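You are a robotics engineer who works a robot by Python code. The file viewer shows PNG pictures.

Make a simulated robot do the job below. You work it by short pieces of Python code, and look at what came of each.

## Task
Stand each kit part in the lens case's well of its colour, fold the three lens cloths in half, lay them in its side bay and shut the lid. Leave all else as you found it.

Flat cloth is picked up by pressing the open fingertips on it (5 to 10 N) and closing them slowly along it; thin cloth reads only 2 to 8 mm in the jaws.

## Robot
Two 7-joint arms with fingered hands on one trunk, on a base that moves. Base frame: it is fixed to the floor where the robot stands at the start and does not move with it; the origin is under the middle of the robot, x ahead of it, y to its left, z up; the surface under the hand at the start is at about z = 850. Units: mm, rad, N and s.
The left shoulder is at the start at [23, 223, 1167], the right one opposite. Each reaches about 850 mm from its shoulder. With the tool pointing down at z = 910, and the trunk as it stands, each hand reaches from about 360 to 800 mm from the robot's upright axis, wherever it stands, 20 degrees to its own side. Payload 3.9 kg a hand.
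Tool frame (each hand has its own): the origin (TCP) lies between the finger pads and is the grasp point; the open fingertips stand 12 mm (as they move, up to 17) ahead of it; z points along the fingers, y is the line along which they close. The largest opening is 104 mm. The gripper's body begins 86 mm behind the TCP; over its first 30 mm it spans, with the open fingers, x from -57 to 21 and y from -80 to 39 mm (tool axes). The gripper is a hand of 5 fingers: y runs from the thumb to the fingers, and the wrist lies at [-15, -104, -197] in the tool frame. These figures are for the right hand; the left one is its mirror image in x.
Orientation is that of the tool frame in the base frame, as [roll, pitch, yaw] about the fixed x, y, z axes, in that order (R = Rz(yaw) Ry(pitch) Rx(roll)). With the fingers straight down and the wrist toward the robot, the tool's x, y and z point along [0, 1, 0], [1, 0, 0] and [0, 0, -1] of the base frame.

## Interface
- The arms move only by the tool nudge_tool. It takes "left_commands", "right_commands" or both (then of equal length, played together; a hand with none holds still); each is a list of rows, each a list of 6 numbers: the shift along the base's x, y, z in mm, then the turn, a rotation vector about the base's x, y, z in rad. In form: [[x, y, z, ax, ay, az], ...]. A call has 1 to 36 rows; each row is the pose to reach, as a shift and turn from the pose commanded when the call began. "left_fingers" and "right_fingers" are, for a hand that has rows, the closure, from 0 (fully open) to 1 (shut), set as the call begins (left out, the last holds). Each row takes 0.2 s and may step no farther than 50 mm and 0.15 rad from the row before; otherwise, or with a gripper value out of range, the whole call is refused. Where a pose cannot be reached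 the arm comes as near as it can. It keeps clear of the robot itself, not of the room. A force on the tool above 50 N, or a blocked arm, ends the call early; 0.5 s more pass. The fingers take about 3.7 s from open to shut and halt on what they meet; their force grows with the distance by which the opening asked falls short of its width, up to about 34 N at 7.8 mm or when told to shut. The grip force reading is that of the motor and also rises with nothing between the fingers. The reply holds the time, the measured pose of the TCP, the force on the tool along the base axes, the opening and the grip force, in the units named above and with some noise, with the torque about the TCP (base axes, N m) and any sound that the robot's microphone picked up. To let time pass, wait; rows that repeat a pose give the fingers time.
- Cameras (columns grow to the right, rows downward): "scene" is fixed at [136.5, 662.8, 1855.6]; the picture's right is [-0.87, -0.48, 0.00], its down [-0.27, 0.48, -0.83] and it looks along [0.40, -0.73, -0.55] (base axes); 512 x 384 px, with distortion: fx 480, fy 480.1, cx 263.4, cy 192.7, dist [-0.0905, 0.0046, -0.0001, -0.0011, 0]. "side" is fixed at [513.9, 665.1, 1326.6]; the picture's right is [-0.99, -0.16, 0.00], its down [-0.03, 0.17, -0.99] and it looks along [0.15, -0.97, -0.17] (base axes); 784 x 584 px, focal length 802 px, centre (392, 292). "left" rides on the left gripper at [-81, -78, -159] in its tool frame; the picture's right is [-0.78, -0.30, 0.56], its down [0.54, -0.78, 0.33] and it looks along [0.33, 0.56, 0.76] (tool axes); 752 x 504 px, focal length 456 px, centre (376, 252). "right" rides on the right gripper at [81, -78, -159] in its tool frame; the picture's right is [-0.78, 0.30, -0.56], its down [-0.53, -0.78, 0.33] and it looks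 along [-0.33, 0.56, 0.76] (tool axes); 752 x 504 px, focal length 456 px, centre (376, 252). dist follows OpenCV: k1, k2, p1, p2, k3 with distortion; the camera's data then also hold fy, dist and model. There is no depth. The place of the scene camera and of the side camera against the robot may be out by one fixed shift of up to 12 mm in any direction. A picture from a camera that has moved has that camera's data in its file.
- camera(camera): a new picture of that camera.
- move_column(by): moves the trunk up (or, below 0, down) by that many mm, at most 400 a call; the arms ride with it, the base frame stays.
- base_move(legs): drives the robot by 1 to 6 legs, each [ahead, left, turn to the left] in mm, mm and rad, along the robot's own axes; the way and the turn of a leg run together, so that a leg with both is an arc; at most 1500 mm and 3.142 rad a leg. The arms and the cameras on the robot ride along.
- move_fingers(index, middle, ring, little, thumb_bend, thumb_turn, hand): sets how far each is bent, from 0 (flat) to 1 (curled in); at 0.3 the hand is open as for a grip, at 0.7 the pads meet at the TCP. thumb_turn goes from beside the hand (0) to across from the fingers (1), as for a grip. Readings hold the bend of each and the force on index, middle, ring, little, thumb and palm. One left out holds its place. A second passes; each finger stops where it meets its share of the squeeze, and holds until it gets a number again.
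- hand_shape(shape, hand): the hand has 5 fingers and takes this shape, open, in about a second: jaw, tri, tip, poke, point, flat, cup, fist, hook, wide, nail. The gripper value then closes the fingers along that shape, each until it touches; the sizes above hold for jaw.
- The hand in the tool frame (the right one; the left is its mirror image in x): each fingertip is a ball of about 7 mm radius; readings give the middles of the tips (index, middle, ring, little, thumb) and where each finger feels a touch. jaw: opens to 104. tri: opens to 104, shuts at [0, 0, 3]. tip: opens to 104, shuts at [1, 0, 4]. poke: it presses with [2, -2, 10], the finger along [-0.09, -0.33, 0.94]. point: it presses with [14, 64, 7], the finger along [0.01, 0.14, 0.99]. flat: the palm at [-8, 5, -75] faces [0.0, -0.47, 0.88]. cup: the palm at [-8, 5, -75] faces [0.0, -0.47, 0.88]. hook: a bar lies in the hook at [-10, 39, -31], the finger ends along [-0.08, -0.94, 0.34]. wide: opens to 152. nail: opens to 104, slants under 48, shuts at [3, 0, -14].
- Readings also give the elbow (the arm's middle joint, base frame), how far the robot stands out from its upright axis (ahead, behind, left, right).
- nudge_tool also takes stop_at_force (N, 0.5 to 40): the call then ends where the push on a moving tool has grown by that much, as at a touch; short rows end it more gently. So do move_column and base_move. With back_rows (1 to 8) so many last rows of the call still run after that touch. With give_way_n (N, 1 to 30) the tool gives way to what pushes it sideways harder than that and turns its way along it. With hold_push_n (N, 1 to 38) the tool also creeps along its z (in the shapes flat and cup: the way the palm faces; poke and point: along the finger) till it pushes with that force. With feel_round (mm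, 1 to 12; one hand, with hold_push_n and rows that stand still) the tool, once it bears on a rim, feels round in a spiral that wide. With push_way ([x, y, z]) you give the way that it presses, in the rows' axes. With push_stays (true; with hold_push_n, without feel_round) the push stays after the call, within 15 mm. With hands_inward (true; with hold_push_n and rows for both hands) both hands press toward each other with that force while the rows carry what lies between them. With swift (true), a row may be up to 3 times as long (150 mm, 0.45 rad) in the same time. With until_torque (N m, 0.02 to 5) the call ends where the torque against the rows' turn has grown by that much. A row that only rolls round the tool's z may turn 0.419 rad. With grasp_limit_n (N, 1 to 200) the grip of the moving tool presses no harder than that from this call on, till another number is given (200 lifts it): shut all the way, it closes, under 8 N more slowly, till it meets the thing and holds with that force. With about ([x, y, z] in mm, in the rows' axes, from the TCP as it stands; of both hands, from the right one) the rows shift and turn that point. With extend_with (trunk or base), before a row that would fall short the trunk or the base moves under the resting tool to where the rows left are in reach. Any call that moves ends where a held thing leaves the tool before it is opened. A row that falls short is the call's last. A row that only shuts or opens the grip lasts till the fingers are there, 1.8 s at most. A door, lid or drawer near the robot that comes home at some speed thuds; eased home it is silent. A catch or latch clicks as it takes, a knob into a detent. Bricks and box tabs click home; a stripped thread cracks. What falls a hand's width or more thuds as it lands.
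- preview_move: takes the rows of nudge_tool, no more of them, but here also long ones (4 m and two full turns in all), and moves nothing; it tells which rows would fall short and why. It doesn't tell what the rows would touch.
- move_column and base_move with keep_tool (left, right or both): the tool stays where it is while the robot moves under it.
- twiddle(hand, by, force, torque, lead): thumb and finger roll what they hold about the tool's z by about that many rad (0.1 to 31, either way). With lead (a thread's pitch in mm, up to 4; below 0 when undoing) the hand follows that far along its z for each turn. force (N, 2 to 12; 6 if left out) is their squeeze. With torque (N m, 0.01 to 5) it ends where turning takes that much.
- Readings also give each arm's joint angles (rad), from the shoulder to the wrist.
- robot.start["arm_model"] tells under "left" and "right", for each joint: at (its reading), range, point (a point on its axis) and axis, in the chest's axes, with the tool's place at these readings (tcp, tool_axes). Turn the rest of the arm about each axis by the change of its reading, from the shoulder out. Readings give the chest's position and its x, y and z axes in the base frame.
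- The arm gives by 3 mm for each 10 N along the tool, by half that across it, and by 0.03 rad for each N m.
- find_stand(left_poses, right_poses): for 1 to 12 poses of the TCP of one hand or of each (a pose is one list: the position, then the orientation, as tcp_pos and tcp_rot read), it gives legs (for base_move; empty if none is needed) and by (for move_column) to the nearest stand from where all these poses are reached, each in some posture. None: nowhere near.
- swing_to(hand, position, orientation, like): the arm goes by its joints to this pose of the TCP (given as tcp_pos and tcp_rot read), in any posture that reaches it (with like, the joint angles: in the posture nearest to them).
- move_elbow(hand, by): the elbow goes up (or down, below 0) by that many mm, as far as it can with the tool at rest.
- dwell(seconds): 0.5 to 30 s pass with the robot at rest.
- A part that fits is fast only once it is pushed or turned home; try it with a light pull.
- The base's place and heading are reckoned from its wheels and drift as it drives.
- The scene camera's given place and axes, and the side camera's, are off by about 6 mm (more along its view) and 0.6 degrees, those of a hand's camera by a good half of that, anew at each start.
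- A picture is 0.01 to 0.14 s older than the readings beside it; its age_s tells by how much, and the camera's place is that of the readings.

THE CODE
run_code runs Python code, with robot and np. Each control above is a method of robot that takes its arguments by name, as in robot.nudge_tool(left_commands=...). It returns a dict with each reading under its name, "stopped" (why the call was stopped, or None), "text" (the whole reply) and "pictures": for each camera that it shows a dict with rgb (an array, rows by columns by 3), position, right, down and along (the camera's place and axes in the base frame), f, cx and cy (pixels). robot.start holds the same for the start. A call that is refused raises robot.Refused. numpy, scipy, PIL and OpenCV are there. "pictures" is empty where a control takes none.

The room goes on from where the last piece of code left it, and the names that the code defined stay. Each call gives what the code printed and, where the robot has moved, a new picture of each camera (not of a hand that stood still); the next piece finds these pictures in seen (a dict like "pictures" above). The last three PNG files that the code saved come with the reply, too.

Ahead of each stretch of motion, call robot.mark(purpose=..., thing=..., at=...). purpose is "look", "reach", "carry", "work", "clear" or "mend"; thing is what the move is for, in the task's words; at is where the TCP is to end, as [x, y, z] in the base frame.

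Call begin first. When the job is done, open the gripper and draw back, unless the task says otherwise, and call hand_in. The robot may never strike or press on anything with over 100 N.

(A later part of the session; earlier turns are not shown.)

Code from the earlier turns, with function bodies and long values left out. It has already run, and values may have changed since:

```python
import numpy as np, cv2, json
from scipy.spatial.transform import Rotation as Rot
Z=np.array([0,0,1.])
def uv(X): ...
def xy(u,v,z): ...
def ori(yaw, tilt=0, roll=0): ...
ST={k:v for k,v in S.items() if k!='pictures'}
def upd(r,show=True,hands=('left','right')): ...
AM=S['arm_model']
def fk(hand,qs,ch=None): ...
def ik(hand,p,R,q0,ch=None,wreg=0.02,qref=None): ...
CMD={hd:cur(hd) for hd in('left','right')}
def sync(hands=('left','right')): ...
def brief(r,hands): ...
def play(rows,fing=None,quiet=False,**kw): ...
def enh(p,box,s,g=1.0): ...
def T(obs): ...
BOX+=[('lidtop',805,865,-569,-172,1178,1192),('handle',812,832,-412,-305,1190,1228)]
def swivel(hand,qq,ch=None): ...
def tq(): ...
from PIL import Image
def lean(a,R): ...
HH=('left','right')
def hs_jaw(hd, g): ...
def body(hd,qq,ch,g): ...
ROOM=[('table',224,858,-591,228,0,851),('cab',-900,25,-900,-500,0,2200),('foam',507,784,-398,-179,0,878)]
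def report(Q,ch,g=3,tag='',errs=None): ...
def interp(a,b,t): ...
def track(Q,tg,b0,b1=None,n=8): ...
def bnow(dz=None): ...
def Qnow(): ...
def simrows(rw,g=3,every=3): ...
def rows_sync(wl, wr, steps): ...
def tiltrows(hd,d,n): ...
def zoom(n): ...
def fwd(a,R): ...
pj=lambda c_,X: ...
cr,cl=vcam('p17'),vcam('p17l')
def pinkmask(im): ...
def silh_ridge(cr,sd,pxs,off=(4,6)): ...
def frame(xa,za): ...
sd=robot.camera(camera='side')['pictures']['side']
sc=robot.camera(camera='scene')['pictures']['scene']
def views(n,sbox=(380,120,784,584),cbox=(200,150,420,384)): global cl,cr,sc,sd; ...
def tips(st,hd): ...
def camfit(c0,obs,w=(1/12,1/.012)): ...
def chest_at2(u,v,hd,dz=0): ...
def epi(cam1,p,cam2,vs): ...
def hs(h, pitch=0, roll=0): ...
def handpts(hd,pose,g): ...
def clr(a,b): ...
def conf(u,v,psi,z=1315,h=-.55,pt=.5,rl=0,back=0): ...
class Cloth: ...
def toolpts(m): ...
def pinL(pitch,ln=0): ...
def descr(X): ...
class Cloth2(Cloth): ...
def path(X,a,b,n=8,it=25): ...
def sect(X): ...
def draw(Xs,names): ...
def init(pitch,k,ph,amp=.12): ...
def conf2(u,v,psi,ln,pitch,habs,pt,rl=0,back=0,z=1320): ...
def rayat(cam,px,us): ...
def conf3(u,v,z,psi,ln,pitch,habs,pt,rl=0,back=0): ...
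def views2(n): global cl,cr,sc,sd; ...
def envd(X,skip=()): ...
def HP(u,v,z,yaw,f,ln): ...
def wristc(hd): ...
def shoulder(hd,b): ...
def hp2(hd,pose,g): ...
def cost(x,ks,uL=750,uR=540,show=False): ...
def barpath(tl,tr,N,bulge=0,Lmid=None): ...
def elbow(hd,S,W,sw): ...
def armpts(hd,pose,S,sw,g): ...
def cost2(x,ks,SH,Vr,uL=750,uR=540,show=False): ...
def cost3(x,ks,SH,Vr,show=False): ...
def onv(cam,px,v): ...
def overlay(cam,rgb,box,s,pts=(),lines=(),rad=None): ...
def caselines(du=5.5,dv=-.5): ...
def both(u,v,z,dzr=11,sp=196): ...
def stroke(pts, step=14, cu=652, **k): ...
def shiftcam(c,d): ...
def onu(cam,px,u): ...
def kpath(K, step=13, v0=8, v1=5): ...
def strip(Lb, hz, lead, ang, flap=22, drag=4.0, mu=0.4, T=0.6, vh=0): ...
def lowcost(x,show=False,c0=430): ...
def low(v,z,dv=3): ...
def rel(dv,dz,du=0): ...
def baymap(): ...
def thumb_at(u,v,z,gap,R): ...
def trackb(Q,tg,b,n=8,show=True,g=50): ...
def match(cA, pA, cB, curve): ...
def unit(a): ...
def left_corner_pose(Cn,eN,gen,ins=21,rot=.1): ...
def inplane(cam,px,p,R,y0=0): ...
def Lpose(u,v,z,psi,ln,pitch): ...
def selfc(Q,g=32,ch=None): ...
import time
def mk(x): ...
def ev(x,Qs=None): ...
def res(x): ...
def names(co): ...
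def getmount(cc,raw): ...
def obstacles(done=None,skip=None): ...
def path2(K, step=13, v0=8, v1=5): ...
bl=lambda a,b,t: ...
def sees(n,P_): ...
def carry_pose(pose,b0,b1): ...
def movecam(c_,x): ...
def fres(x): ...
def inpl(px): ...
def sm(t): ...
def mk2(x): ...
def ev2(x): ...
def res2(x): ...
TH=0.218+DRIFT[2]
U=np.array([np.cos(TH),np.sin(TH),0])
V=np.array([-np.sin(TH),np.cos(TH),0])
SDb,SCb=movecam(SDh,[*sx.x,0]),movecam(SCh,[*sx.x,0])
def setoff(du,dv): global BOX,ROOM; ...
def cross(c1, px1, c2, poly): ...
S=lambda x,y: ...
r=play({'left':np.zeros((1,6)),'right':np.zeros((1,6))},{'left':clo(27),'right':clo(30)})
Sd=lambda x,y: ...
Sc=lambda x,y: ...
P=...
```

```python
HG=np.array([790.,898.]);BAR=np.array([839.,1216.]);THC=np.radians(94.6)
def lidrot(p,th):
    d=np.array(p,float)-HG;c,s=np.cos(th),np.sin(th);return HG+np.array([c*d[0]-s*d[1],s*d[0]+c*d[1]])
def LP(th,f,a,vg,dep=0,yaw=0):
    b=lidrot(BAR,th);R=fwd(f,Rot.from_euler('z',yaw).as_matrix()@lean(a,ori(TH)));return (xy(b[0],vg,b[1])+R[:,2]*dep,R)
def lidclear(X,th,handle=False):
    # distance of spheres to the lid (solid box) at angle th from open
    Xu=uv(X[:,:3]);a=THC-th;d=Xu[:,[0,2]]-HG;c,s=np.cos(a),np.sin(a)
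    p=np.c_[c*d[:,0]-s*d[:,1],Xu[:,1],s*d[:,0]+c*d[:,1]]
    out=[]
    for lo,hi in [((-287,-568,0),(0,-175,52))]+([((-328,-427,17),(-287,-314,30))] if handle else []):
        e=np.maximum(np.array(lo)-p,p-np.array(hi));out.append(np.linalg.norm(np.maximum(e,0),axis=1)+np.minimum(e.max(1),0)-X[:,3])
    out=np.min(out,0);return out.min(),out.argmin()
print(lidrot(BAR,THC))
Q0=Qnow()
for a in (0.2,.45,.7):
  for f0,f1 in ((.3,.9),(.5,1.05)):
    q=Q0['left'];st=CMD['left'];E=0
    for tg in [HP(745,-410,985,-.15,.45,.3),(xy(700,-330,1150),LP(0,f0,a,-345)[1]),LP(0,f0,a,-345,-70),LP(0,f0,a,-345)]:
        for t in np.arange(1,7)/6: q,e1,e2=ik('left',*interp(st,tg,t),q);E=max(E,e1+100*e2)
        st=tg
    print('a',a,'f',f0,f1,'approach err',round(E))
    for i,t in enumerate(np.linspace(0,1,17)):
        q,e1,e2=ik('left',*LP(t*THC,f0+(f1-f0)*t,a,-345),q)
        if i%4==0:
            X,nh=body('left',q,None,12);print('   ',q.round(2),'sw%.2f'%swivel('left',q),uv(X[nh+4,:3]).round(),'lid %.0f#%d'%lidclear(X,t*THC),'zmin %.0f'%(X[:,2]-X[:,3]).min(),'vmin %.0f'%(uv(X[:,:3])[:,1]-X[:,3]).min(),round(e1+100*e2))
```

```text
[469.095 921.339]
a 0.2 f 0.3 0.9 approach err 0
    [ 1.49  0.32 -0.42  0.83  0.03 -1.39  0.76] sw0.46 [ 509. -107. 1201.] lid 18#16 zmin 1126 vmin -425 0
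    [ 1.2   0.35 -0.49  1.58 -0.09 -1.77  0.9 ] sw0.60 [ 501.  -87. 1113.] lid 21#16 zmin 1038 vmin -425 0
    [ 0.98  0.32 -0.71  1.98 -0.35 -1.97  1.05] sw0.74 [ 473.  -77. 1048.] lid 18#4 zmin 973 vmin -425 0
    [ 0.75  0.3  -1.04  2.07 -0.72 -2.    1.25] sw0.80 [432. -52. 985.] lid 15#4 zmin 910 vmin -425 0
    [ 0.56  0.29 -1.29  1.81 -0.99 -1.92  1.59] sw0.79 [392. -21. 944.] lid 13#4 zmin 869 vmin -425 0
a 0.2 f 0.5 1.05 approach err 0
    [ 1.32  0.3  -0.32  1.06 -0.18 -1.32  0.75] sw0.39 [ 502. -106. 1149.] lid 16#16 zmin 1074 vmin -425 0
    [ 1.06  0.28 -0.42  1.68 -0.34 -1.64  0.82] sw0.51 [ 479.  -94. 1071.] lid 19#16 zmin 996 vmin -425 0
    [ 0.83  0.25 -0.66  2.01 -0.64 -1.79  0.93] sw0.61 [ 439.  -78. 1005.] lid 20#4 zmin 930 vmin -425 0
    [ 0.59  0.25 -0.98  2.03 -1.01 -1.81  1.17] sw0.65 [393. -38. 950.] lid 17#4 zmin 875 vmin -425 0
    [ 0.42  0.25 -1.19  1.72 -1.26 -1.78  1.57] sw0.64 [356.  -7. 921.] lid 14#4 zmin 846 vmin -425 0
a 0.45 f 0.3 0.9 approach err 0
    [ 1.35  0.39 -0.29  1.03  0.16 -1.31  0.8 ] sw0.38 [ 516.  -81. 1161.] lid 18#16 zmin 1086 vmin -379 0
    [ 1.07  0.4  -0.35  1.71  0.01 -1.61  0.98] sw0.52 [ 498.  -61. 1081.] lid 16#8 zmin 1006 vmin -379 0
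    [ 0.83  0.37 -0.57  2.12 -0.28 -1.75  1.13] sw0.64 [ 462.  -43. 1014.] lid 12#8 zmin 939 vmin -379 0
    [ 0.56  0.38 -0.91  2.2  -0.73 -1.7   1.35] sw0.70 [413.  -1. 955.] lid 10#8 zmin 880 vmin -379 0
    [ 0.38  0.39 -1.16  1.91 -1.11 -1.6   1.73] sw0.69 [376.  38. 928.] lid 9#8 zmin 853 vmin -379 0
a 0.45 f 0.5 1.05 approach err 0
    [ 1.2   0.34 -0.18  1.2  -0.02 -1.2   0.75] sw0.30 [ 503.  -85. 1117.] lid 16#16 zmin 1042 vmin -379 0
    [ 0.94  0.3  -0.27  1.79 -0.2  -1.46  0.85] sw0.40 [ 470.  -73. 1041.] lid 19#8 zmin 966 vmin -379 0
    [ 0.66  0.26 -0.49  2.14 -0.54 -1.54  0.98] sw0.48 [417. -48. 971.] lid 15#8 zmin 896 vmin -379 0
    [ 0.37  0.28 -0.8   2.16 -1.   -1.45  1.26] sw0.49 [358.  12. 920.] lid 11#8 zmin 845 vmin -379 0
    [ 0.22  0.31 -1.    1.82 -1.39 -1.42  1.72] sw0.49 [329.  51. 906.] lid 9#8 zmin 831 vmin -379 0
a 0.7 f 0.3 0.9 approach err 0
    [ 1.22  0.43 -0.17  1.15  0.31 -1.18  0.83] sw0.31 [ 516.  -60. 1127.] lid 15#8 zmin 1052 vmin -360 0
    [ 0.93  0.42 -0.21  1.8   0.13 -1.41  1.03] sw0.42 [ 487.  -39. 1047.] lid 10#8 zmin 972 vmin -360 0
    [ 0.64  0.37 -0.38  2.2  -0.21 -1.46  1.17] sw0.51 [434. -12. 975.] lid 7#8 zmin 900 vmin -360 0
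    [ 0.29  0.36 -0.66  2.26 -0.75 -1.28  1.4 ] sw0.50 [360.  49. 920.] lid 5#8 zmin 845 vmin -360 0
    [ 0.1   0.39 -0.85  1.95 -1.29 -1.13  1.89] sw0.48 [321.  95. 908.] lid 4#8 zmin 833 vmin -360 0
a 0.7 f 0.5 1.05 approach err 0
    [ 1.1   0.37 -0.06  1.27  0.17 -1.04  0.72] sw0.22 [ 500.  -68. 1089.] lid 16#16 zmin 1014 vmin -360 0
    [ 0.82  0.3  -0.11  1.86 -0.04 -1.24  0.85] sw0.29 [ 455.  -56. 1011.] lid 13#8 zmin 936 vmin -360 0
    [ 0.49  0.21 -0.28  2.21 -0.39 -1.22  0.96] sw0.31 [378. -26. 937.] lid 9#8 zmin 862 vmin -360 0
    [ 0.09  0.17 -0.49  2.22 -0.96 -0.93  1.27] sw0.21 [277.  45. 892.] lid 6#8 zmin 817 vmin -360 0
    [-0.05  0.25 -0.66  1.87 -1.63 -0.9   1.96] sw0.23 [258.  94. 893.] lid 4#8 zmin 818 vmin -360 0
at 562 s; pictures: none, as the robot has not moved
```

```python
for a,yw in ((0.3,0),(.45,0),(.3,-.25),(.45,-.25)):
  for f0,f1 in ((.15,.5),(.25,.65)):
    q=Q0['left'];st=CMD['left'];E=0
    for tg in [HP(745,-410,985,-.15,.45,.3),(xy(700,-330,1150),LP(0,f0,a,-345,0,yw)[1]),LP(0,f0,a,-345,-70,yw),LP(0,f0,a,-345,0,yw)]:
        for t in np.arange(1,7)/6: q,e1,e2=ik('left',*interp(st,tg,t),q);E=max(E,e1+100*e2)
        st=tg
    print('a',a,'yaw',yw,'f',f0,f1,'approach err',round(E))
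    for i,t in enumerate(np.linspace(0,1,17)):
        q,e1,e2=ik('left',*LP(t*THC,f0+(f1-f0)*t,a,-345,0,yw),q)
        if i%4==0:
            X,nh=body('left',q,None,12);print('   ',q.round(2),'sw%.2f'%swivel('left',q),uv(X[nh+4,:3]).round(),'lid %.0f#%d'%lidclear(X,t*THC),'zmin %.0f'%(X[nh:,2]-X[nh:,3]).min(),'vmin %.0f'%(uv(X[:,:3])[:,1]-X[:,3]).min(),round(e1+100*e2))
print(hs_jaw('left',12).round())
```

```text
a 0.3 yaw 0 f 0.15 0.5 approach err 0
    [ 1.57  0.34 -0.44  0.69  0.22 -1.38  0.77] sw0.47 [ 512. -101. 1228.] lid 20#16 zmin 1153 vmin -407 0
    [ 1.27  0.4  -0.46  1.49  0.16 -1.81  0.99] sw0.59 [ 512.  -78. 1136.] lid 17#8 zmin 1061 vmin -407 0
    [ 1.18  0.5  -0.79  1.95  0.22 -2.01  1.39] sw0.93 [ 516.  -44. 1111.] lid 13#8 zmin 1036 vmin -407 0
    [ 1.47  0.56 -1.59  2.14  0.41 -2.01  2.14] sw1.53 [ 532.  -42. 1181.] lid 11#8 zmin 1106 vmin -407 0
    [ 1.4   0.37 -2.01  2.02  0.27 -2.    2.52] sw1.73 [ 507.  -96. 1148.] lid 8#9 zmin 1005 vmin -407 0
a 0.3 yaw 0 f 0.25 0.65 approach err 0
    [ 1.47  0.35 -0.39  0.85  0.13 -1.37  0.78] sw0.44 [ 514.  -97. 1198.] lid 19#16 zmin 1123 vmin -407 0
    [ 1.2   0.38 -0.44  1.57  0.04 -1.76  0.95] sw0.57 [ 505.  -79. 1116.] lid 18#8 zmin 1041 vmin -407 0
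    [ 0.99  0.34 -0.61  2.   -0.16 -1.97  1.11] sw0.68 [ 478.  -72. 1051.] lid 14#8 zmin 976 vmin -407 0
    [ 0.74  0.32 -0.91  2.15 -0.48 -1.99  1.31] sw0.75 [436. -45. 987.] lid 12#8 zmin 912 vmin -407 0
    [ 0.53  0.35 -1.16  1.97 -0.76 -1.84  1.62] sw0.75 [398.  -2. 944.] lid 11#8 zmin 869 vmin -407 0
a 0.45 yaw 0 f 0.15 0.5 approach err 0
    [ 1.48  0.4  -0.37  0.84  0.29 -1.35  0.81] sw0.42 [ 520.  -83. 1199.] lid 17#8 zmin 1124 vmin -379 0
    [ 1.19  0.43 -0.39  1.58  0.22 -1.72  1.05] sw0.55 [ 512.  -61. 1116.] lid 13#8 zmin 1041 vmin -379 0
    [ 0.97  0.4  -0.53  2.03  0.04 -1.92  1.24] sw0.66 [ 485.  -52. 1051.] lid 10#8 zmin 976 vmin -379 0
    [ 0.71  0.39 -0.81  2.22 -0.28 -1.91  1.44] sw0.74 [444. -22. 987.] lid 8#8 zmin 912 vmin -379 0
    [ 0.48  0.43 -1.07  2.08 -0.61 -1.71  1.71] sw0.75 [404.  27. 946.] lid 6#9 zmin 871 vmin -379 0
a 0.45 yaw 0 f 0.25 0.65 approach err 0
    [ 1.39  0.39 -0.32  0.97  0.21 -1.33  0.81] sw0.40 [ 518.  -81. 1173.] lid 19#16 zmin 1098 vmin -379 0
    [ 1.13  0.41 -0.36  1.65  0.1  -1.67  1.  ] sw0.52 [ 504.  -64. 1096.] lid 14#8 zmin 1021 vmin -379 0
    [ 0.9   0.37 -0.53  2.08 -0.12 -1.85  1.17] sw0.63 [ 472.  -52. 1031.] lid 11#8 zmin 956 vmin -379 0
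    [ 0.64  0.37 -0.84  2.22 -0.49 -1.83  1.37] sw0.70 [426. -16. 969.] lid 9#8 zmin 894 vmin -379 0
    [ 0.42  0.4  -1.09  2.03 -0.82 -1.66  1.69] sw0.70 [387.  32. 935.] lid 8#8 zmin 860 vmin -379 0
a 0.3 yaw -0.25 f 0.15 0.5 approach err 0
    [ 1.62  0.39 -0.52  0.61  0.48 -1.3   0.5 ] sw0.53 [ 518.  -86. 1242.] lid 20#16 zmin 1153 vmin -385 0
    [ 1.31  0.51 -0.52  1.48  0.43 -1.69  0.85] sw0.67 [ 526.  -47. 1150.] lid 16#8 zmin 1075 vmin -385 0
    [ 1.09  0.5  -0.62  1.97  0.28 -1.9   1.09] sw0.79 [ 509.  -37. 1089.] lid 11#8 zmin 1014 vmin -385 0
    [ 0.86  0.47 -0.88  2.2  -0.03 -1.93  1.3 ] sw0.88 [ 477.  -21. 1025.] lid 7#8 zmin 950 vmin -385 0
    [ 0.64  0.48 -1.16  2.1  -0.38 -1.76  1.52] sw0.90 [440.  15. 976.] lid 2#9 zmin 901 vmin -385 0
a 0.3 yaw -0.25 f 0.25 0.65 approach err 0
    [ 1.52  0.42 -0.48  0.79  0.4  -1.3   0.53] sw0.52 [ 522.  -78. 1212.] lid 19#16 zmin 1137 vmin -385 0
    [ 1.24  0.5  -0.5   1.57  0.32 -1.66  0.82] sw0.66 [ 522.  -46. 1132.] lid 18#8 zmin 1057 vmin -385 0
    [ 1.03  0.48 -0.63  2.02  0.12 -1.87  1.03] sw0.78 [ 501.  -38. 1072.] lid 13#8 zmin 997 vmin -385 0
    [ 0.8   0.45 -0.92  2.21 -0.23 -1.9   1.23] sw0.86 [ 466.  -20. 1010.] lid 8#8 zmin 935 vmin -385 0
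    [ 0.59  0.46 -1.2   2.06 -0.59 -1.74  1.48] sw0.87 [428.  17. 965.] lid 6#9 zmin 890 vmin -385 0
a 0.45 yaw -0.25 f 0.15 0.5 approach err 0
    [ 1.55  0.45 -0.47  0.7   0.59 -1.27  0.53] sw0.50 [ 526.  -68. 1222.] lid 19#8 zmin 1147 vmin -363 0
    [ 1.24  0.56 -0.46  1.54  0.52 -1.6   0.91] sw0.65 [ 528.  -26. 1136.] lid 12#8 zmin 1061 vmin -363 0
    [ 1.02  0.56 -0.55  2.03  0.35 -1.77  1.17] sw0.77 [ 509.  -11. 1076.] lid 8#8 zmin 1001 vmin -363 0
    [ 0.77  0.54 -0.8   2.26 -0.   -1.77  1.36] sw0.86 [ 473.   10. 1012.] lid 5#8 zmin 937 vmin -363 0
    [ 0.53  0.55 -1.07  2.15 -0.42 -1.57  1.57] sw0.87 [432.  50. 967.] lid -3#13 zmin 892 vmin -363 0
a 0.45 yaw -0.25 f 0.25 0.65 approach err 0
    [ 1.46  0.47 -0.42  0.86  0.51 -1.25  0.55] sw0.49 [ 528.  -61. 1196.] lid 19#16 zmin 1121 vmin -363 0
    [ 1.18  0.55 -0.43  1.61  0.42 -1.56  0.87] sw0.63 [ 523.  -27. 1119.] lid 14#8 zmin 1044 vmin -363 0
    [ 0.96  0.53 -0.55  2.08  0.2  -1.74  1.1 ] sw0.76 [ 500.  -13. 1059.] lid 9#8 zmin 984 vmin -363 0
    [ 0.7   0.51 -0.83  2.27 -0.2  -1.73  1.28] sw0.83 [460.  12. 996.] lid 6#8 zmin 921 vmin -363 0
    [ 0.47  0.52 -1.1   2.11 -0.62 -1.54  1.54] sw0.83 [418.  53. 956.] lid 2#13 zmin 881 vmin -363 0
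[[  -6.   13.    4.    8.]
 [  -6.   25.  -16.    9.]
 [  -6.   32.  -41.   11.]
 [  -6.   28.  -72.   14.]
 [  11.   13.    4.    8.]
 [  11.   25.  -16.    9.]
 [  11.   32.  -41.   11.]
 [  11.   28.  -72.   14.]
 [  27.   13.    0.    8.]
 [  27.   25.  -20.    9.]
 [  27.   32.  -45.   11.]
 [  27.   28.  -72.   14.]
 [  42.   13.  -13.    8.]
 [  42.   25.  -33.    9.]
 [  42.   32.  -58.   11.]
 [  42.   28.  -72.   14.]
 [  -0.  -14.    3.    8.]
 [  -0.  -23.  -20.   11.]
 [   2.  -33.  -45.   13.]
 [   6.  -37.  -72.   17.]
 [  10.  -36. -100.   24.]
 [  44.   14.  -85.   15.]
 [  44.    0. -100.   16.]
 [  44.  -14. -115.   17.]
 [  44.  -28. -130.   18.]
 [  15.   14.  -85.   15.]
 [  15.    0. -100.   16.]
 [  15.  -14. -115.   17.]
 [  15.  -28. -130.   18.]
 [ -10.   14.  -85.   15.]
 [ -10.    0. -100.   16.]
 [ -10.  -14. -115.   17.]
 [ -10.  -28. -130.   18.]
 [  15.  -50. -135.   38.]
 [  15.  -70. -160.   44.]
 [  15. -104. -197.   56.]
 [ -84.  -84. -168.   31.]
 [ -45.  -90. -178.   16.]]
at 562 s; pictures: none, as the robot has not moved
```

```python
print(r['text'][-2500:]);print([k for k in robot.start.keys()]);print(robot.start['text'][:3000])
```

```text
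clock: 562.1
left_tcp_pos: [826.0, -293.5, 900.6]
left_tcp_rot: [2.969, -0.606, 0.209]
left_contact_force: [-0.8, 0.0, -0.3]
left_mean force: [-2.06, -0.34, -0.56]
left_wrist_torque: [-0.01, -0.1, 0.1]
left_finger_gap: 27.0
left_grasp_force: 0.1
left_shape: jaw
left_bend: [0.59, 0.59, 0.6, 0.6, 0.59, 1.0]
left_finger forces: [0.1, 0.1, 0.0, 0.0, 0.1, 0.0]
left_fingertips: [[-6.0, 20.6, 3.8], [11.3, 21.3, 3.6], [27.0, 20.6, 0.2], [41.8, 23.4, -13.3], [-0.4, -22.2, 2.9]]
left_joint angles: [1.049, 0.401, -0.845, 0.84, 0.962, -0.595, -0.85]
left_elbow: [491.0, 33.0, 1069.0]
right_tcp_pos: [625.7, -334.9, 899.4]
right_tcp_rot: [2.864, -0.047, 0.745]
right_contact_force: [0.2, 0.0, 0.2]
right_mean force: [1.53, 0.22, 0.21]
right_wrist_torque: [0.01, 0.03, -0.01]
right_finger_gap: 30.6
right_grasp_force: 0.1
right_shape: jaw
right_bend: [0.59, 0.58, 0.59, 0.59, 0.57, 1.0]
right_finger forces: [0.1, 0.1, 0.1, 0.0, 0.0, 0.1]
right_fingertips: [[6.0, 21.8, 3.8], [-10.8, 22.0, 4.1], [-27.2, 22.4, 0.2], [-43.4, 24.3, -12.7], [-1.1, -23.5, 2.6]]
right_joint angles: [1.281, -0.141, -1.642, 1.056, 0.375, -1.374, 1.696]
right_elbow: [255.0, -404.0, 1117.0]
left joints allow a turn about the tool's z of: [0.524, -1.222]
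right joints allow a turn about the tool's z of: [0.524, -1.222]
trunk travel left (down, up): [-330.0, 62.0]
robot x, y, heading: [67.2, -96.7, -0.568]
stands out: [790.0, 350.0, 410.0, 280.0]
chest position: [50.9, -85.0, 1215.3]
chest axes: [[0.8433, -0.5372, -0.0177], [0.5372, 0.8434, -0.0015], [0.0158, -0.0082, 0.9998]]
stops so far: 4
['stopped', 'text', 'clock', 'left_tcp_pos', 'left_tcp_rot', 'left_contact_force', 'left_wrist_torque', 'left_finger_gap', 'left_grasp_force', 'left_shape', 'left_bend', 'left_finger forces', 'left_fingertips', 'left_joint angles', 'left_elbow', 'right_tcp_pos', 'right_tcp_rot', 'right_contact_force', 'right_wrist_torque', 'right_finger_gap', 'right_grasp_force', 'right_shape', 'right_bend', 'right_finger forces', 'right_fingertips', 'right_joint angles', 'right_elbow', 'trunk travel left (down, up)', 'robot x, y, heading', 'stands out', 'chest position', 'chest axes', 'pictures', 'arm_model']
clock: 0.0
left_tcp_pos: [540.1, 90.3, 1252.9]
left_tcp_rot: [-3.142, 0.0, 1.571]
left_contact_force: [0.0, 0.0, 0.0]
left_wrist_torque: [0.0, 0.0, 0.0]
left_finger_gap: 103.5
left_grasp_force: 0.1
left_shape: jaw
left_bend: [0.3, 0.3, 0.3, 0.3, 0.3, 0.97]
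left_finger forces: [0.1, 0.0, 0.1, 0.1, 0.0, 0.0]
left_fingertips: [[-6.2, 57.9, 3.5], [12.0, 59.5, 3.7], [27.9, 59.9, 0.4], [42.6, 56.7, -19.3], [0.6, -59.5, 2.1]]
left_joint angles: [2.025, 0.396, -1.258, 1.368, -1.831, 1.737, -2.225]
left_elbow: [304.0, 332.0, 1296.0]
right_tcp_pos: [393.5, -314.7, 1194.8]
right_tcp_rot: [-3.14, -0.002, 1.571]
right_contact_force: [0.0, 0.0, 0.0]
right_wrist_torque: [0.0, 0.0, 0.0]
right_finger_gap: 103.8
right_grasp_force: 0.0
right_shape: jaw
right_bend: [0.3, 0.3, 0.3, 0.3, 0.3, 0.97]
right_finger forces: [0.1, 0.0, 0.1, 0.0, 0.0, 0.0]
right_fingertips: [[6.4, 58.4, 2.6], [-11.1, 59.8, 3.6], [-27.2, 59.2, 0.0], [-43.0, 57.2, -19.4], [-0.6, -58.5, 1.5]]
right_joint angles: [0.19, 2.429, 0.136, 2.039, -0.99, 0.859, -2.606]
right_elbow: [6.0, -435.0, 1417.0]
trunk travel left (down, up): [-283.0, 108.0]
robot x, y, heading: [0.3, 4.5, 0.003]
stands out: [620.0, 380.0, 410.0, 510.0]
chest position: [-16.6, -1.0, 1168.4]
chest axes: [[0.999, 0.0, -0.0444], [0.0, 1.0, 0.0009], [0.0444, -0.0009, 0.999]]
at 562 s; pictures: none, as the robot has not moved
```

```python
def off(h,du,dv,dz): return (CMD[h][0]+du*U+dv*V+dz*Z,CMD[h][1])
rw=rows_sync([off('left',2,8,3),off('left',4,16,11),off('left',3,20,34)],[off('right',-2,8,4),off('right',-2,15,12),off('right',-3,18,34)],[2,2,3])
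simrows(rw,28,1)
```

```text
left max step 10.0 0.0
right max step 10.0 0.0
row1 self 7 (38,36)
      l [ 1.04  0.41 -0.84  0.85  0.95 -0.6  -0.84] sw0.94 el [ 492.  -61. 1067.] hand 15lidlow#8 arm 80purple#0 err 0
      r [ 1.28 -0.15 -1.64  1.05  0.37 -1.38  1.7 ] sw1.44 el [ 176. -443. 1117.] hand 14near#17 arm 61cab#5 err 0
row2 self 9 (38,36)
      l [ 1.04  0.43 -0.84  0.88  0.95 -0.61 -0.83] sw0.94 el [ 493.  -55. 1067.] hand 15lidlow#8 arm 80purple#0 err 0
      r [ 1.28 -0.15 -1.64  1.07  0.38 -1.4   1.7 ] sw1.44 el [ 176. -443. 1118.] hand 15near#17 arm 62cab#5 err 0
row3 self 10 (38,36)
      l [ 1.04  0.44 -0.84  0.9   0.95 -0.62 -0.83] sw0.95 el [ 495.  -50. 1067.] hand 17lidlow#8 arm 81purple#0 err 0
      r [ 1.29 -0.16 -1.64  1.08  0.38 -1.41  1.7 ] sw1.44 el [ 178. -442. 1120.] hand 17near#17 arm 63cab#5 err 0
row4 self 11 (38,36)
      l [ 1.04  0.46 -0.84  0.92  0.95 -0.63 -0.82] sw0.95 el [ 497.  -46. 1068.] hand 20lidlow#4 arm 84purple#0 err 0
      r [ 1.29 -0.16 -1.63  1.09  0.38 -1.43  1.7 ] sw1.44 el [ 178. -442. 1122.] hand 18near#16 arm 63cab#5 err 0
row5 self 12 (38,36)
      l [ 1.04  0.47 -0.84  0.95  0.95 -0.65 -0.8 ] sw0.95 el [ 499.  -43. 1070.] hand 24far#16 arm 91purple#0 err 0
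      r [ 1.31 -0.15 -1.63  1.1   0.39 -1.44  1.7 ] sw1.44 el [ 179. -443. 1125.] hand 21near#16 arm 63cab#5 err 0
row6 self 13 (38,36)
      l [ 1.05  0.48 -0.83  0.98  0.94 -0.67 -0.78] sw0.95 el [ 501.  -39. 1073.] hand 29lidlow#16 arm 99purple#0 err 0
      r [ 1.32 -0.15 -1.62  1.12  0.4  -1.46  1.69] sw1.44 el [ 179. -445. 1130.] hand 26near#16 arm 62cab#5 err 0
row7 self 13 (38,36)
      l [ 1.05  0.49 -0.83  0.99  0.94 -0.68 -0.77] sw0.95 el [ 502.  -38. 1074.] hand 32orange#18 arm 103purple#0 err 0
      r [ 1.33 -0.15 -1.61  1.13  0.41 -1.47  1.69] sw1.44 el [ 179. -446. 1132.] hand 29near#16 arm 61cab#5 err 0
every row is in reach
left fingertips at the last pose, as now bent (base frame): [[825.0, -296.0, 931.0], [838.0, -293.0, 941.0], [849.0, -290.0, 953.0], [854.0, -288.0, 973.0], [824.0, -252.0, 929.0]]
right fingertips at the last pose, as now bent (base frame): [[639.0, -329.0, 936.0], [627.0, -341.0, 935.0], [614.0, -351.0, 938.0], [601.0, -361.0, 951.0], [606.0, -301.0, 924.0]]
at 562 s; pictures: scene, side
```

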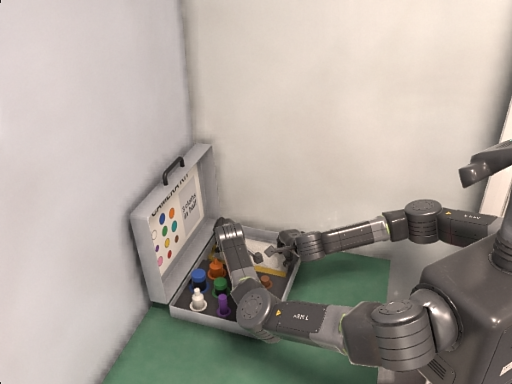

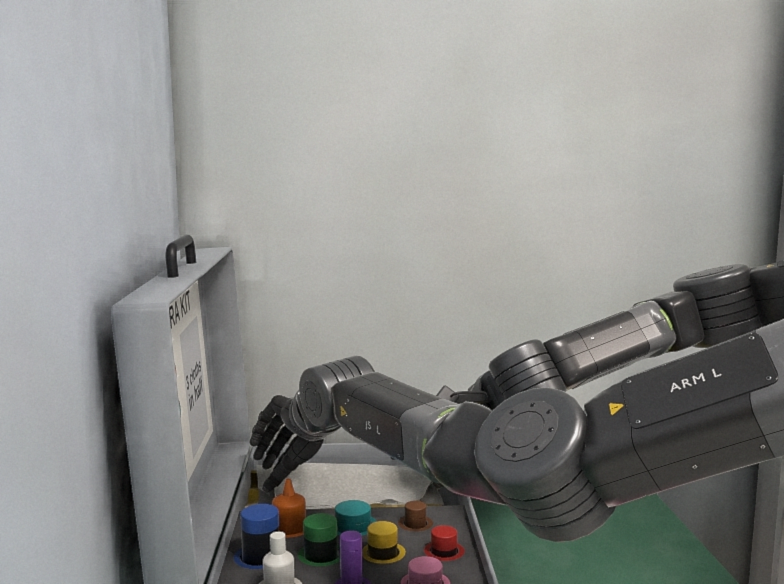

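```python
robot.mark(purpose='clear',thing='white lens cloth (let go)',at=[float(x) for x in xy(650,-430,935)])
r=play(rw)
views2('v22');baymap()
Image.fromarray(enh(sd,(230,440,470,530),5,.8)).save('c.png')
```

```text
[563.8] left uv[ 755.1 -429.1  934.9] err[-0.4 -0.2 -0.1] 0.005 F[-0.4, 0.0, -0.1] gap 27.0 gf 0.0 ff[0.0, 0.1, 0.0, 0.1, 0.1, 0.0] elbow[ 499.  -38. 1075.] q[1.049, 0.489, -0.826, 0.99, 0.941, -0.686, -0.782]
[563.8] right uv[ 545.8 -431.6  933.7] err[-0.6 -0.7 -0.3] 0.005 F[0.3, 0.1, 0.0] gap 30.6 gf 0.1 ff[0.1, 0.0, 0.1, 0.1, 0.1, 0.1] elbow[ 175. -448. 1134.] q[1.335, -0.143, -1.621, 1.14, 0.415, -1.464, 1.696]
    left joints allow a turn about the tool's z of: [0.698, -1.222] | right joints allow a turn about the tool's z of: [0.524, -1.396] | stops so far: 4
at 564 s; pictures: scene, right, left, side, m1.png, c.png
```

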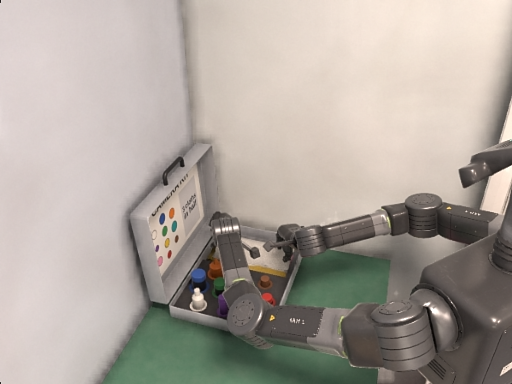

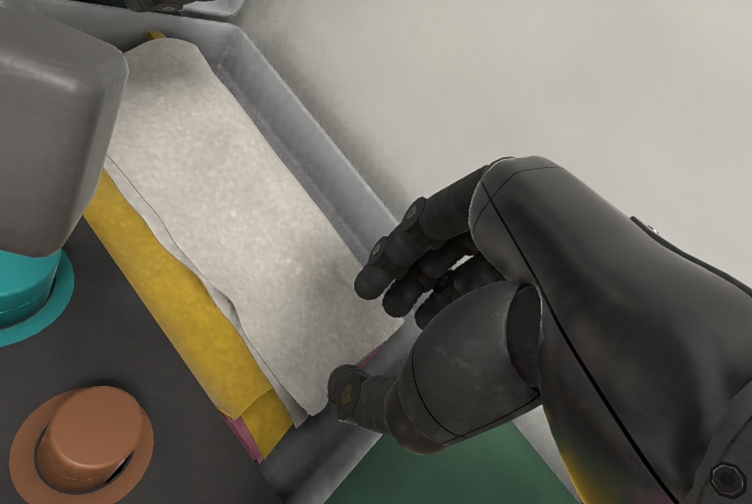

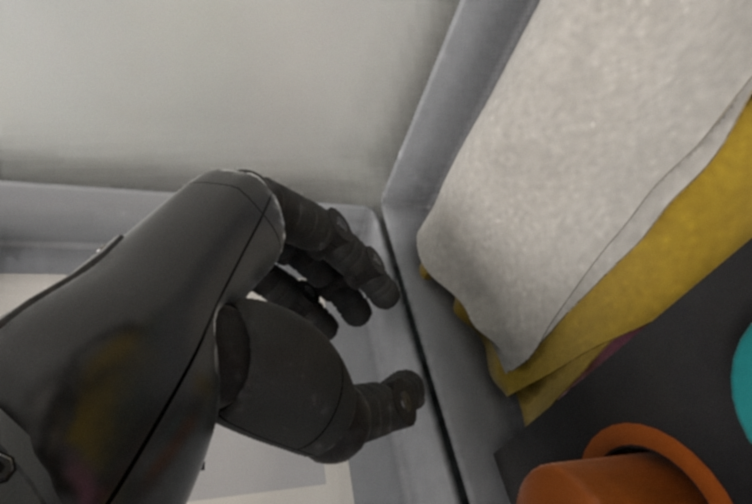

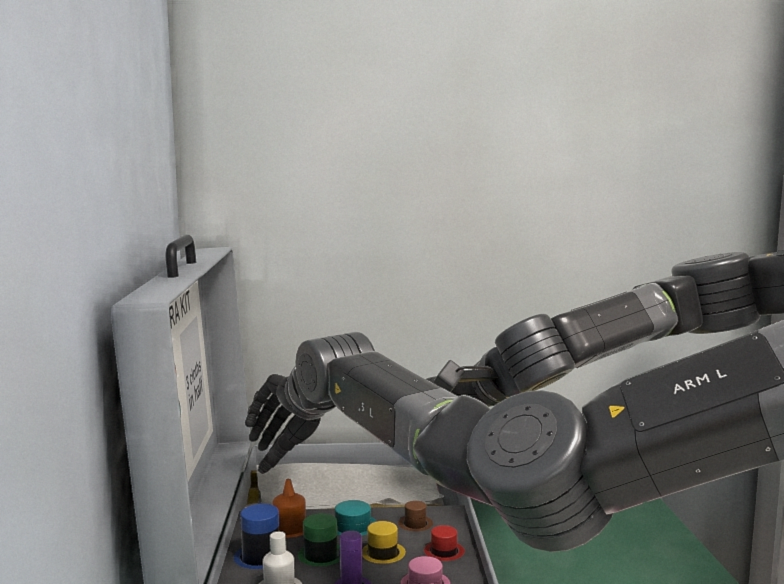

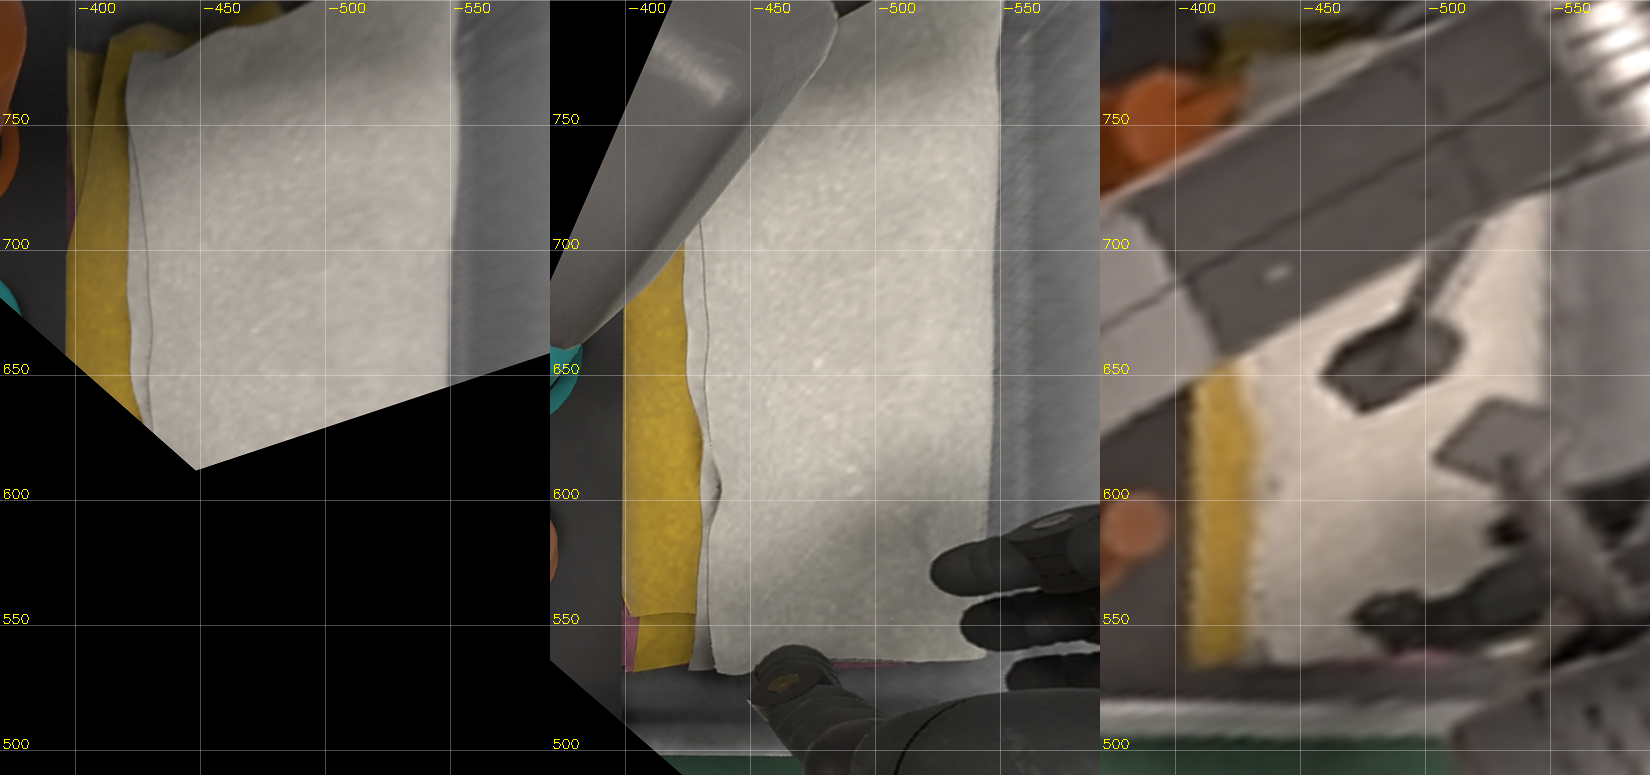

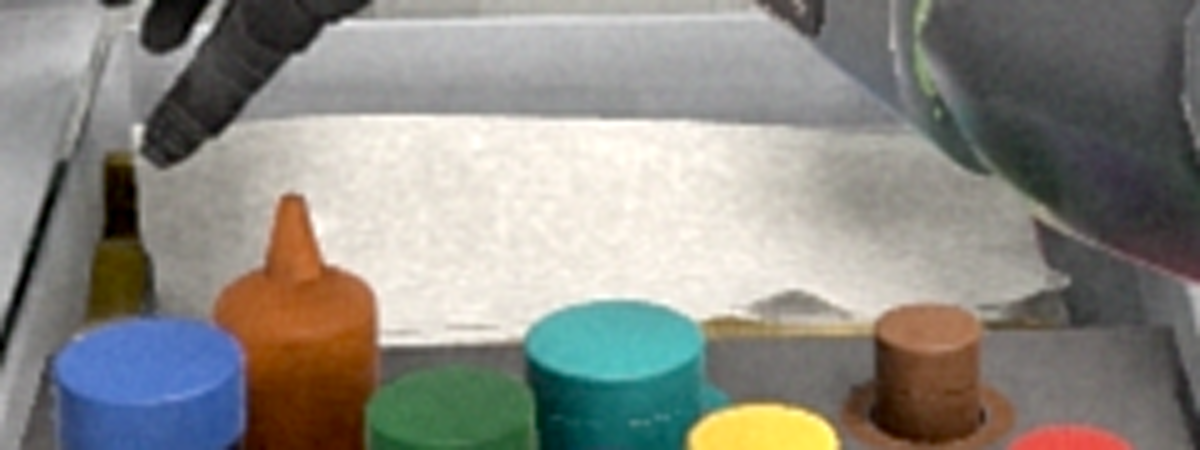

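```python
b0=bnow();b1=(b0[0],b0[1],b0[2],b0[3]+55);ch1=chest_at2(*b1);print(chest_at2(*b0)[0],ST['chest position'])
up={h:(CMD[h][0]+55*Z,CMD[h][1]) for h in HH}
Q1,E=track(Qnow(),up,b0,b1);report(Q1,ch1,28,'up',E)
def leftplan(a,yw,f0,f1,vg=-350,show=True):
    q=Q1['left'];st=up['left'];E=0;out=[]
    for tg in [HP(735,-385,1040,-.1,.45,.3),(xy(730,-330,1200),LP(0,f0+.2,a,vg,0,yw-.4)[1]),LP(0,f0,a,vg,-55,yw),LP(0,f0,a,vg,0,yw)]:
        for t in np.arange(1,7)/6: q,e1,e2=ik('left',*interp(st,tg,t),q,ch1);E=max(E,e1+100*e2)
        st=tg
    if show: print('a',a,'yaw',yw,'f',f0,f1,'approach err',round(E))
    for i,t in enumerate(np.linspace(0,1,17)):
        q,e1,e2=ik('left',*LP(t*THC,f0+(f1-f0)*t,a,vg,0,yw),q,ch1);X,nh=body('left',q,ch1,12);out.append(X)
        if i%4==0 and show:
            print('   ',q.round(2),'sw%.2f'%swivel('left',q,ch1),uv(X[nh+4,:3]).round(),'lid %.0f#%d'%lidclear(X,t*THC),'zmin %.0f'%(X[nh:,2]-X[nh:,3]).min(),'vmin %.0f'%(uv(X[:,:3])[:,1]-X[:,3]).min(),round(e1+100*e2))
    return np.vstack(out)
for a,yw,f0,f1 in ((.3,-.15,.35,.8),(.35,-.2,.4,.8),(.2,-.25,.4,.85),(.45,-.1,.35,.75)): SW=leftplan(a,yw,f0,f1)
```

```text
[  47.619  -84.205 1215.4  ] [50.8, -84.7, 1215.4]
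up self 10 (38,36)
      l [ 1.08  0.45 -0.83  0.89  0.98 -0.66 -0.85] sw0.93 el [ 491.  -46. 1135.] hand 55lidback#12 arm 132lidtop#0 err 0
      r [ 1.34 -0.17 -1.62  1.06  0.42 -1.42  1.67] sw1.45 el [ 173. -433. 1191.] hand 79near#16 arm 66cab#5 err 0
a 0.3 yaw -0.15 f 0.35 0.8 approach err 0
    [ 1.34  0.41 -0.47  0.93  0.23 -1.19  0.71] sw0.56 [ 508.  -68. 1212.] lid 17#16 zmin 1137 vmin -399 0
    [ 1.07  0.46 -0.51  1.63  0.08 -1.54  0.93] sw0.67 [ 495.  -36. 1137.] lid 20#8 zmin 1062 vmin -399 0
    [ 0.85  0.43 -0.69  2.   -0.2  -1.72  1.11] sw0.76 [ 462.  -22. 1077.] lid 15#8 zmin 1002 vmin -399 0
    [ 0.62  0.4  -0.98  2.06 -0.59 -1.73  1.32] sw0.78 [ 416.    2. 1022.] lid 11#8 zmin 947 vmin -399 0
    [ 0.46  0.36 -1.2   1.78 -0.91 -1.62  1.64] sw0.76 [375.  23. 989.] lid 8#8 zmin 914 vmin -399 0
a 0.35 yaw -0.2 f 0.4 0.8 approach err 0
    [ 1.29  0.45 -0.45  0.99  0.28 -1.14  0.66] sw0.56 [ 510.  -55. 1200.] lid 17#16 zmin 1125 vmin -385 0
    [ 1.03  0.49 -0.49  1.66  0.11 -1.47  0.9 ] sw0.67 [ 495.  -23. 1130.] lid 20#8 zmin 1055 vmin -385 0
    [ 0.81  0.46 -0.65  2.04 -0.17 -1.64  1.08] sw0.75 [ 461.   -9. 1070.] lid 14#8 zmin 995 vmin -385 0
    [ 0.57  0.42 -0.93  2.1  -0.58 -1.63  1.28] sw0.75 [ 412.   17. 1016.] lid 10#8 zmin 941 vmin -385 0
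    [ 0.4   0.39 -1.14  1.82 -0.92 -1.51  1.61] sw0.73 [371.  40. 986.] lid 7#8 zmin 911 vmin -385 0
a 0.2 yaw -0.25 f 0.4 0.85 approach err 0
    [ 1.35  0.41 -0.5   0.92  0.2  -1.19  0.59] sw0.59 [ 507.  -71. 1215.] lid 17#16 zmin 1140 vmin -408 0
    [ 1.09  0.46 -0.55  1.61  0.04 -1.55  0.81] sw0.70 [ 495.  -40. 1141.] lid 21#16 zmin 1066 vmin -408 0
    [ 0.87  0.42 -0.73  1.98 -0.23 -1.74  0.98] sw0.78 [ 464.  -28. 1082.] lid 18#4 zmin 1007 vmin -408 0
    [ 0.66  0.38 -1.02  2.03 -0.61 -1.76  1.19] sw0.80 [ 419.   -8. 1026.] lid 13#8 zmin 951 vmin -408 0
    [ 0.49  0.34 -1.24  1.74 -0.91 -1.67  1.51] sw0.78 [377.  10. 992.] lid 9#8 zmin 917 vmin -408 0
a 0.45 yaw -0.1 f 0.35 0.75 approach err 0
    [ 1.27  0.45 -0.41  1.01  0.29 -1.13  0.79] sw0.53 [ 510.  -52. 1194.] lid 18#16 zmin 1119 vmin -375 0
    [ 1.    0.49 -0.45  1.68  0.12 -1.45  1.02] sw0.64 [ 492.  -20. 1123.] lid 16#8 zmin 1048 vmin -375 0
    [ 0.77  0.46 -0.61  2.05 -0.17 -1.61  1.2 ] sw0.71 [ 455.   -3. 1062.] lid 11#8 zmin 987 vmin -375 0
    [ 0.52  0.42 -0.88  2.12 -0.59 -1.58  1.41] sw0.71 [ 403.   27. 1008.] lid 8#8 zmin 933 vmin -375 0
    [ 0.35  0.4  -1.09  1.83 -0.94 -1.45  1.75] sw0.69 [362.  52. 980.] lid 7#8 zmin 905 vmin -375 0
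at 564 s; pictures: none, as the robot has not moved
```

```python
AL,YL,F0,F1,VG=.35,-.15,.4,.8,-350
SW=leftplan(AL,YL,F0,F1,VG,False)
def boxd(X,boxes):
    Xu=uv(X[:,:3]);o=1e9
    for k,u0,u1,v0,v1,z0,z1 in boxes:
        e=np.maximum(np.array([u0,v0,z0])-Xu,Xu-np.array([u1,v1,z1]));o=min(o,(np.linalg.norm(np.maximum(e,0),axis=1)+np.minimum(e.max(1),0)-X[:,3]).min())
    return o
RB=[b for b in BOX+ROOM if b[0] in('rwall','cab','table')]
rng=np.random.default_rng(1);res=[];t0=time.time()
while time.time()-t0<45:
    x=(rng.uniform(330,520),rng.uniform(-540,-450),rng.uniform(1050,1380),rng.uniform(.3,1.7),rng.uniform(-.3,1.2),rng.uniform(-.4,.4))
    tg=HP(*x);Xh=handpts('right',tg,30)
    if boxd(Xh,RB)<35 or clr(Xh,SW)[0]<40 or min(lidclear(Xh,t,True)[0] for t in np.linspace(0,THC,12))<50: continue
    q=Q1['right'];E=0;m=1e9
    for t in np.arange(1,6)/5:
        q,e1,e2=ik('right',*interp(up['right'],tg,t),q,ch1);E=max(E,e1+100*e2);X,nh=body('right',q,ch1,30);m=min(m,boxd(X,RB))
    ang=Rot.from_matrix(tg[1]@up['right'][1].T).magnitude()
    res.append((min(m,clr(X,SW)[0]),m,clr(X,SW)[0],E,np.linalg.norm(tg[0]-up['right'][0]),ang,x,q,uv(X[nh+4,:3])))
print(len(res))
for o in sorted([o for o in res if o[3]<3],key=lambda o:-o[0])[:14]: print(np.round(o[:5]),round(o[5],2),np.round(o[6],2).tolist(),o[7].round(2),o[8].round())
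```

```text
370
[ 51.  55.  51.   0. 343.] 0.4 [518.25, -472.28, 1328.52, 0.76, -0.14, 0.18] [ 2.   -0.35 -1.25  0.4   0.93 -1.63  0.64] [ 186. -367. 1397.]
[ 45.  51.  45.   2. 358.] 0.55 [469.1, -451.4, 1337.44, 0.44, -0.2, -0.17] [ 2.08 -0.4  -1.19  0.17  1.08 -1.86  0.79] [ 183. -344. 1417.]
[ 40.  40.  60.   0. 318.] 0.52 [491.3, -476.69, 1298.73, 0.7, -0.16, -0.14] [ 1.92 -0.22 -1.14  0.5   1.07 -1.74  0.73] [ 173. -414. 1383.]
[ 39.  39.  71.   0. 369.] 0.26 [519.02, -514.58, 1347.35, 0.32, 0.03, 0.32] [ 1.98 -0.31 -1.33  0.52  0.7  -1.68  1.1 ] [ 184. -381. 1391.]
[ 35.  35.  59.   0. 366.] 0.29 [461.73, -515.95, 1334.69, 0.48, -0.07, 0.38] [ 1.94 -0.05 -1.36  1.04  0.76 -1.86  1.08] [ 144. -456. 1387.]
[ 29.  29.  46.   0. 363.] 0.3 [498.76, -458.47, 1348.29, 0.44, 0.26, -0.03] [ 1.88 -0.05 -1.1   1.05  0.88 -1.76  1.37] [ 145. -464. 1373.]
[ 28.  28.  72.   0. 346.] 0.26 [513.67, -498.77, 1326.37, 0.38, 0.28, 0.05] [ 1.85 -0.04 -1.17  1.    0.81 -1.68  1.36] [ 146. -468. 1362.]
[ 28.  28.  89.   0. 402.] 0.33 [410.92, -469.37, 1365.37, 0.41, -0.13, 0.17] [ 2.09 -0.02 -1.38  1.07  1.12 -2.01  1.21] [ 122. -451. 1433.]
[ 28.  28.  42.   0. 271.] 0.65 [500.23, -453.96, 1254.82, 0.87, -0.12, -0.25] [ 1.78 -0.09 -1.1   0.77  1.17 -1.66  0.76] [ 160. -458. 1341.]
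[ 26.  26. 101.   0. 397.] 0.57 [414.73, -478.92, 1360.85, 0.84, -0.29, 0.27] [ 2.02 -0.04 -1.27  1.    1.03 -1.97  0.7 ] [ 132. -453. 1414.]
[ 25.  25.  85.   0. 400.] 0.66 [419.32, -455.86, 1367.15, 0.41, -0.12, -0.35] [ 2.05 -0.06 -1.17  0.68  1.34 -2.01  1.1 ] [ 134. -443. 1423.]
[ 23.  23.  63.   0. 315.] 1.05 [487.87, -499.12, 1290.4, 1.49, -0.22, 0.37] [ 1.9  -0.07 -1.28  0.81  1.17 -1.58  0.07] [ 150. -455. 1375.]
[ 22.  22.  50.   0. 370.] 0.53 [518.17, -453.28, 1357.06, 0.9, 0.12, -0.21] [ 1.91 -0.08 -1.03  0.76  1.14 -1.56  0.8 ] [ 149. -452. 1384.]
[ 21.  21.  70.   0. 388.] 0.52 [489.39, -473.25, 1370.51, 0.31, 0.35, -0.17] [ 1.89 -0.02 -1.02  0.99  0.93 -1.79  1.49] [ 138. -470. 1379.]
at 564 s; pictures: none, as the robot has not moved
```

```python
robot.mark(purpose='clear',thing='lens case (lift the hands out)',at=[float(x) for x in xy(650,-430,990)])
r=upd(robot.move_column(by=55),False);brief(r,HH);sync(HH);print(r['stopped'],ST['chest position'],ST['trunk travel left (down, up)'],ST['robot x, y, heading'])
views2('v23');baymap()
```

```text
[565.1] left uv[ 755.4 -429.6  988.4] err[ 0.  -0.6 53.4] 0.005 F[-0.7, -0.2, -0.1] gap 27.0 gf 0.0 ff[0.1, 0.0, 0.2, 0.0, 0.0, 0.0] elbow[ 482.  -51. 1116.] q[0.983, 0.41, -0.634, 0.951, 0.855, -0.744, -0.892]
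[565.1] right uv[ 545.3 -432.1  987.6] err[-0.9 -1.3 53.6] 0.006 F[0.2, 0.5, -0.1] gap 30.6 gf 0.1 ff[0.0, 0.0, 0.0, 0.1, 0.0, 0.0] elbow[ 154. -381. 1089.] q[0.909, -0.26, -0.979, 1.119, -0.241, -1.487, 1.241]
    stops so far: 4
None [47.6, -82.4, 1271.3] [-385.0, 7.0] [67.2, -96.7, -0.568]
at 565 s; pictures: scene, right, left, side, m1.png
```

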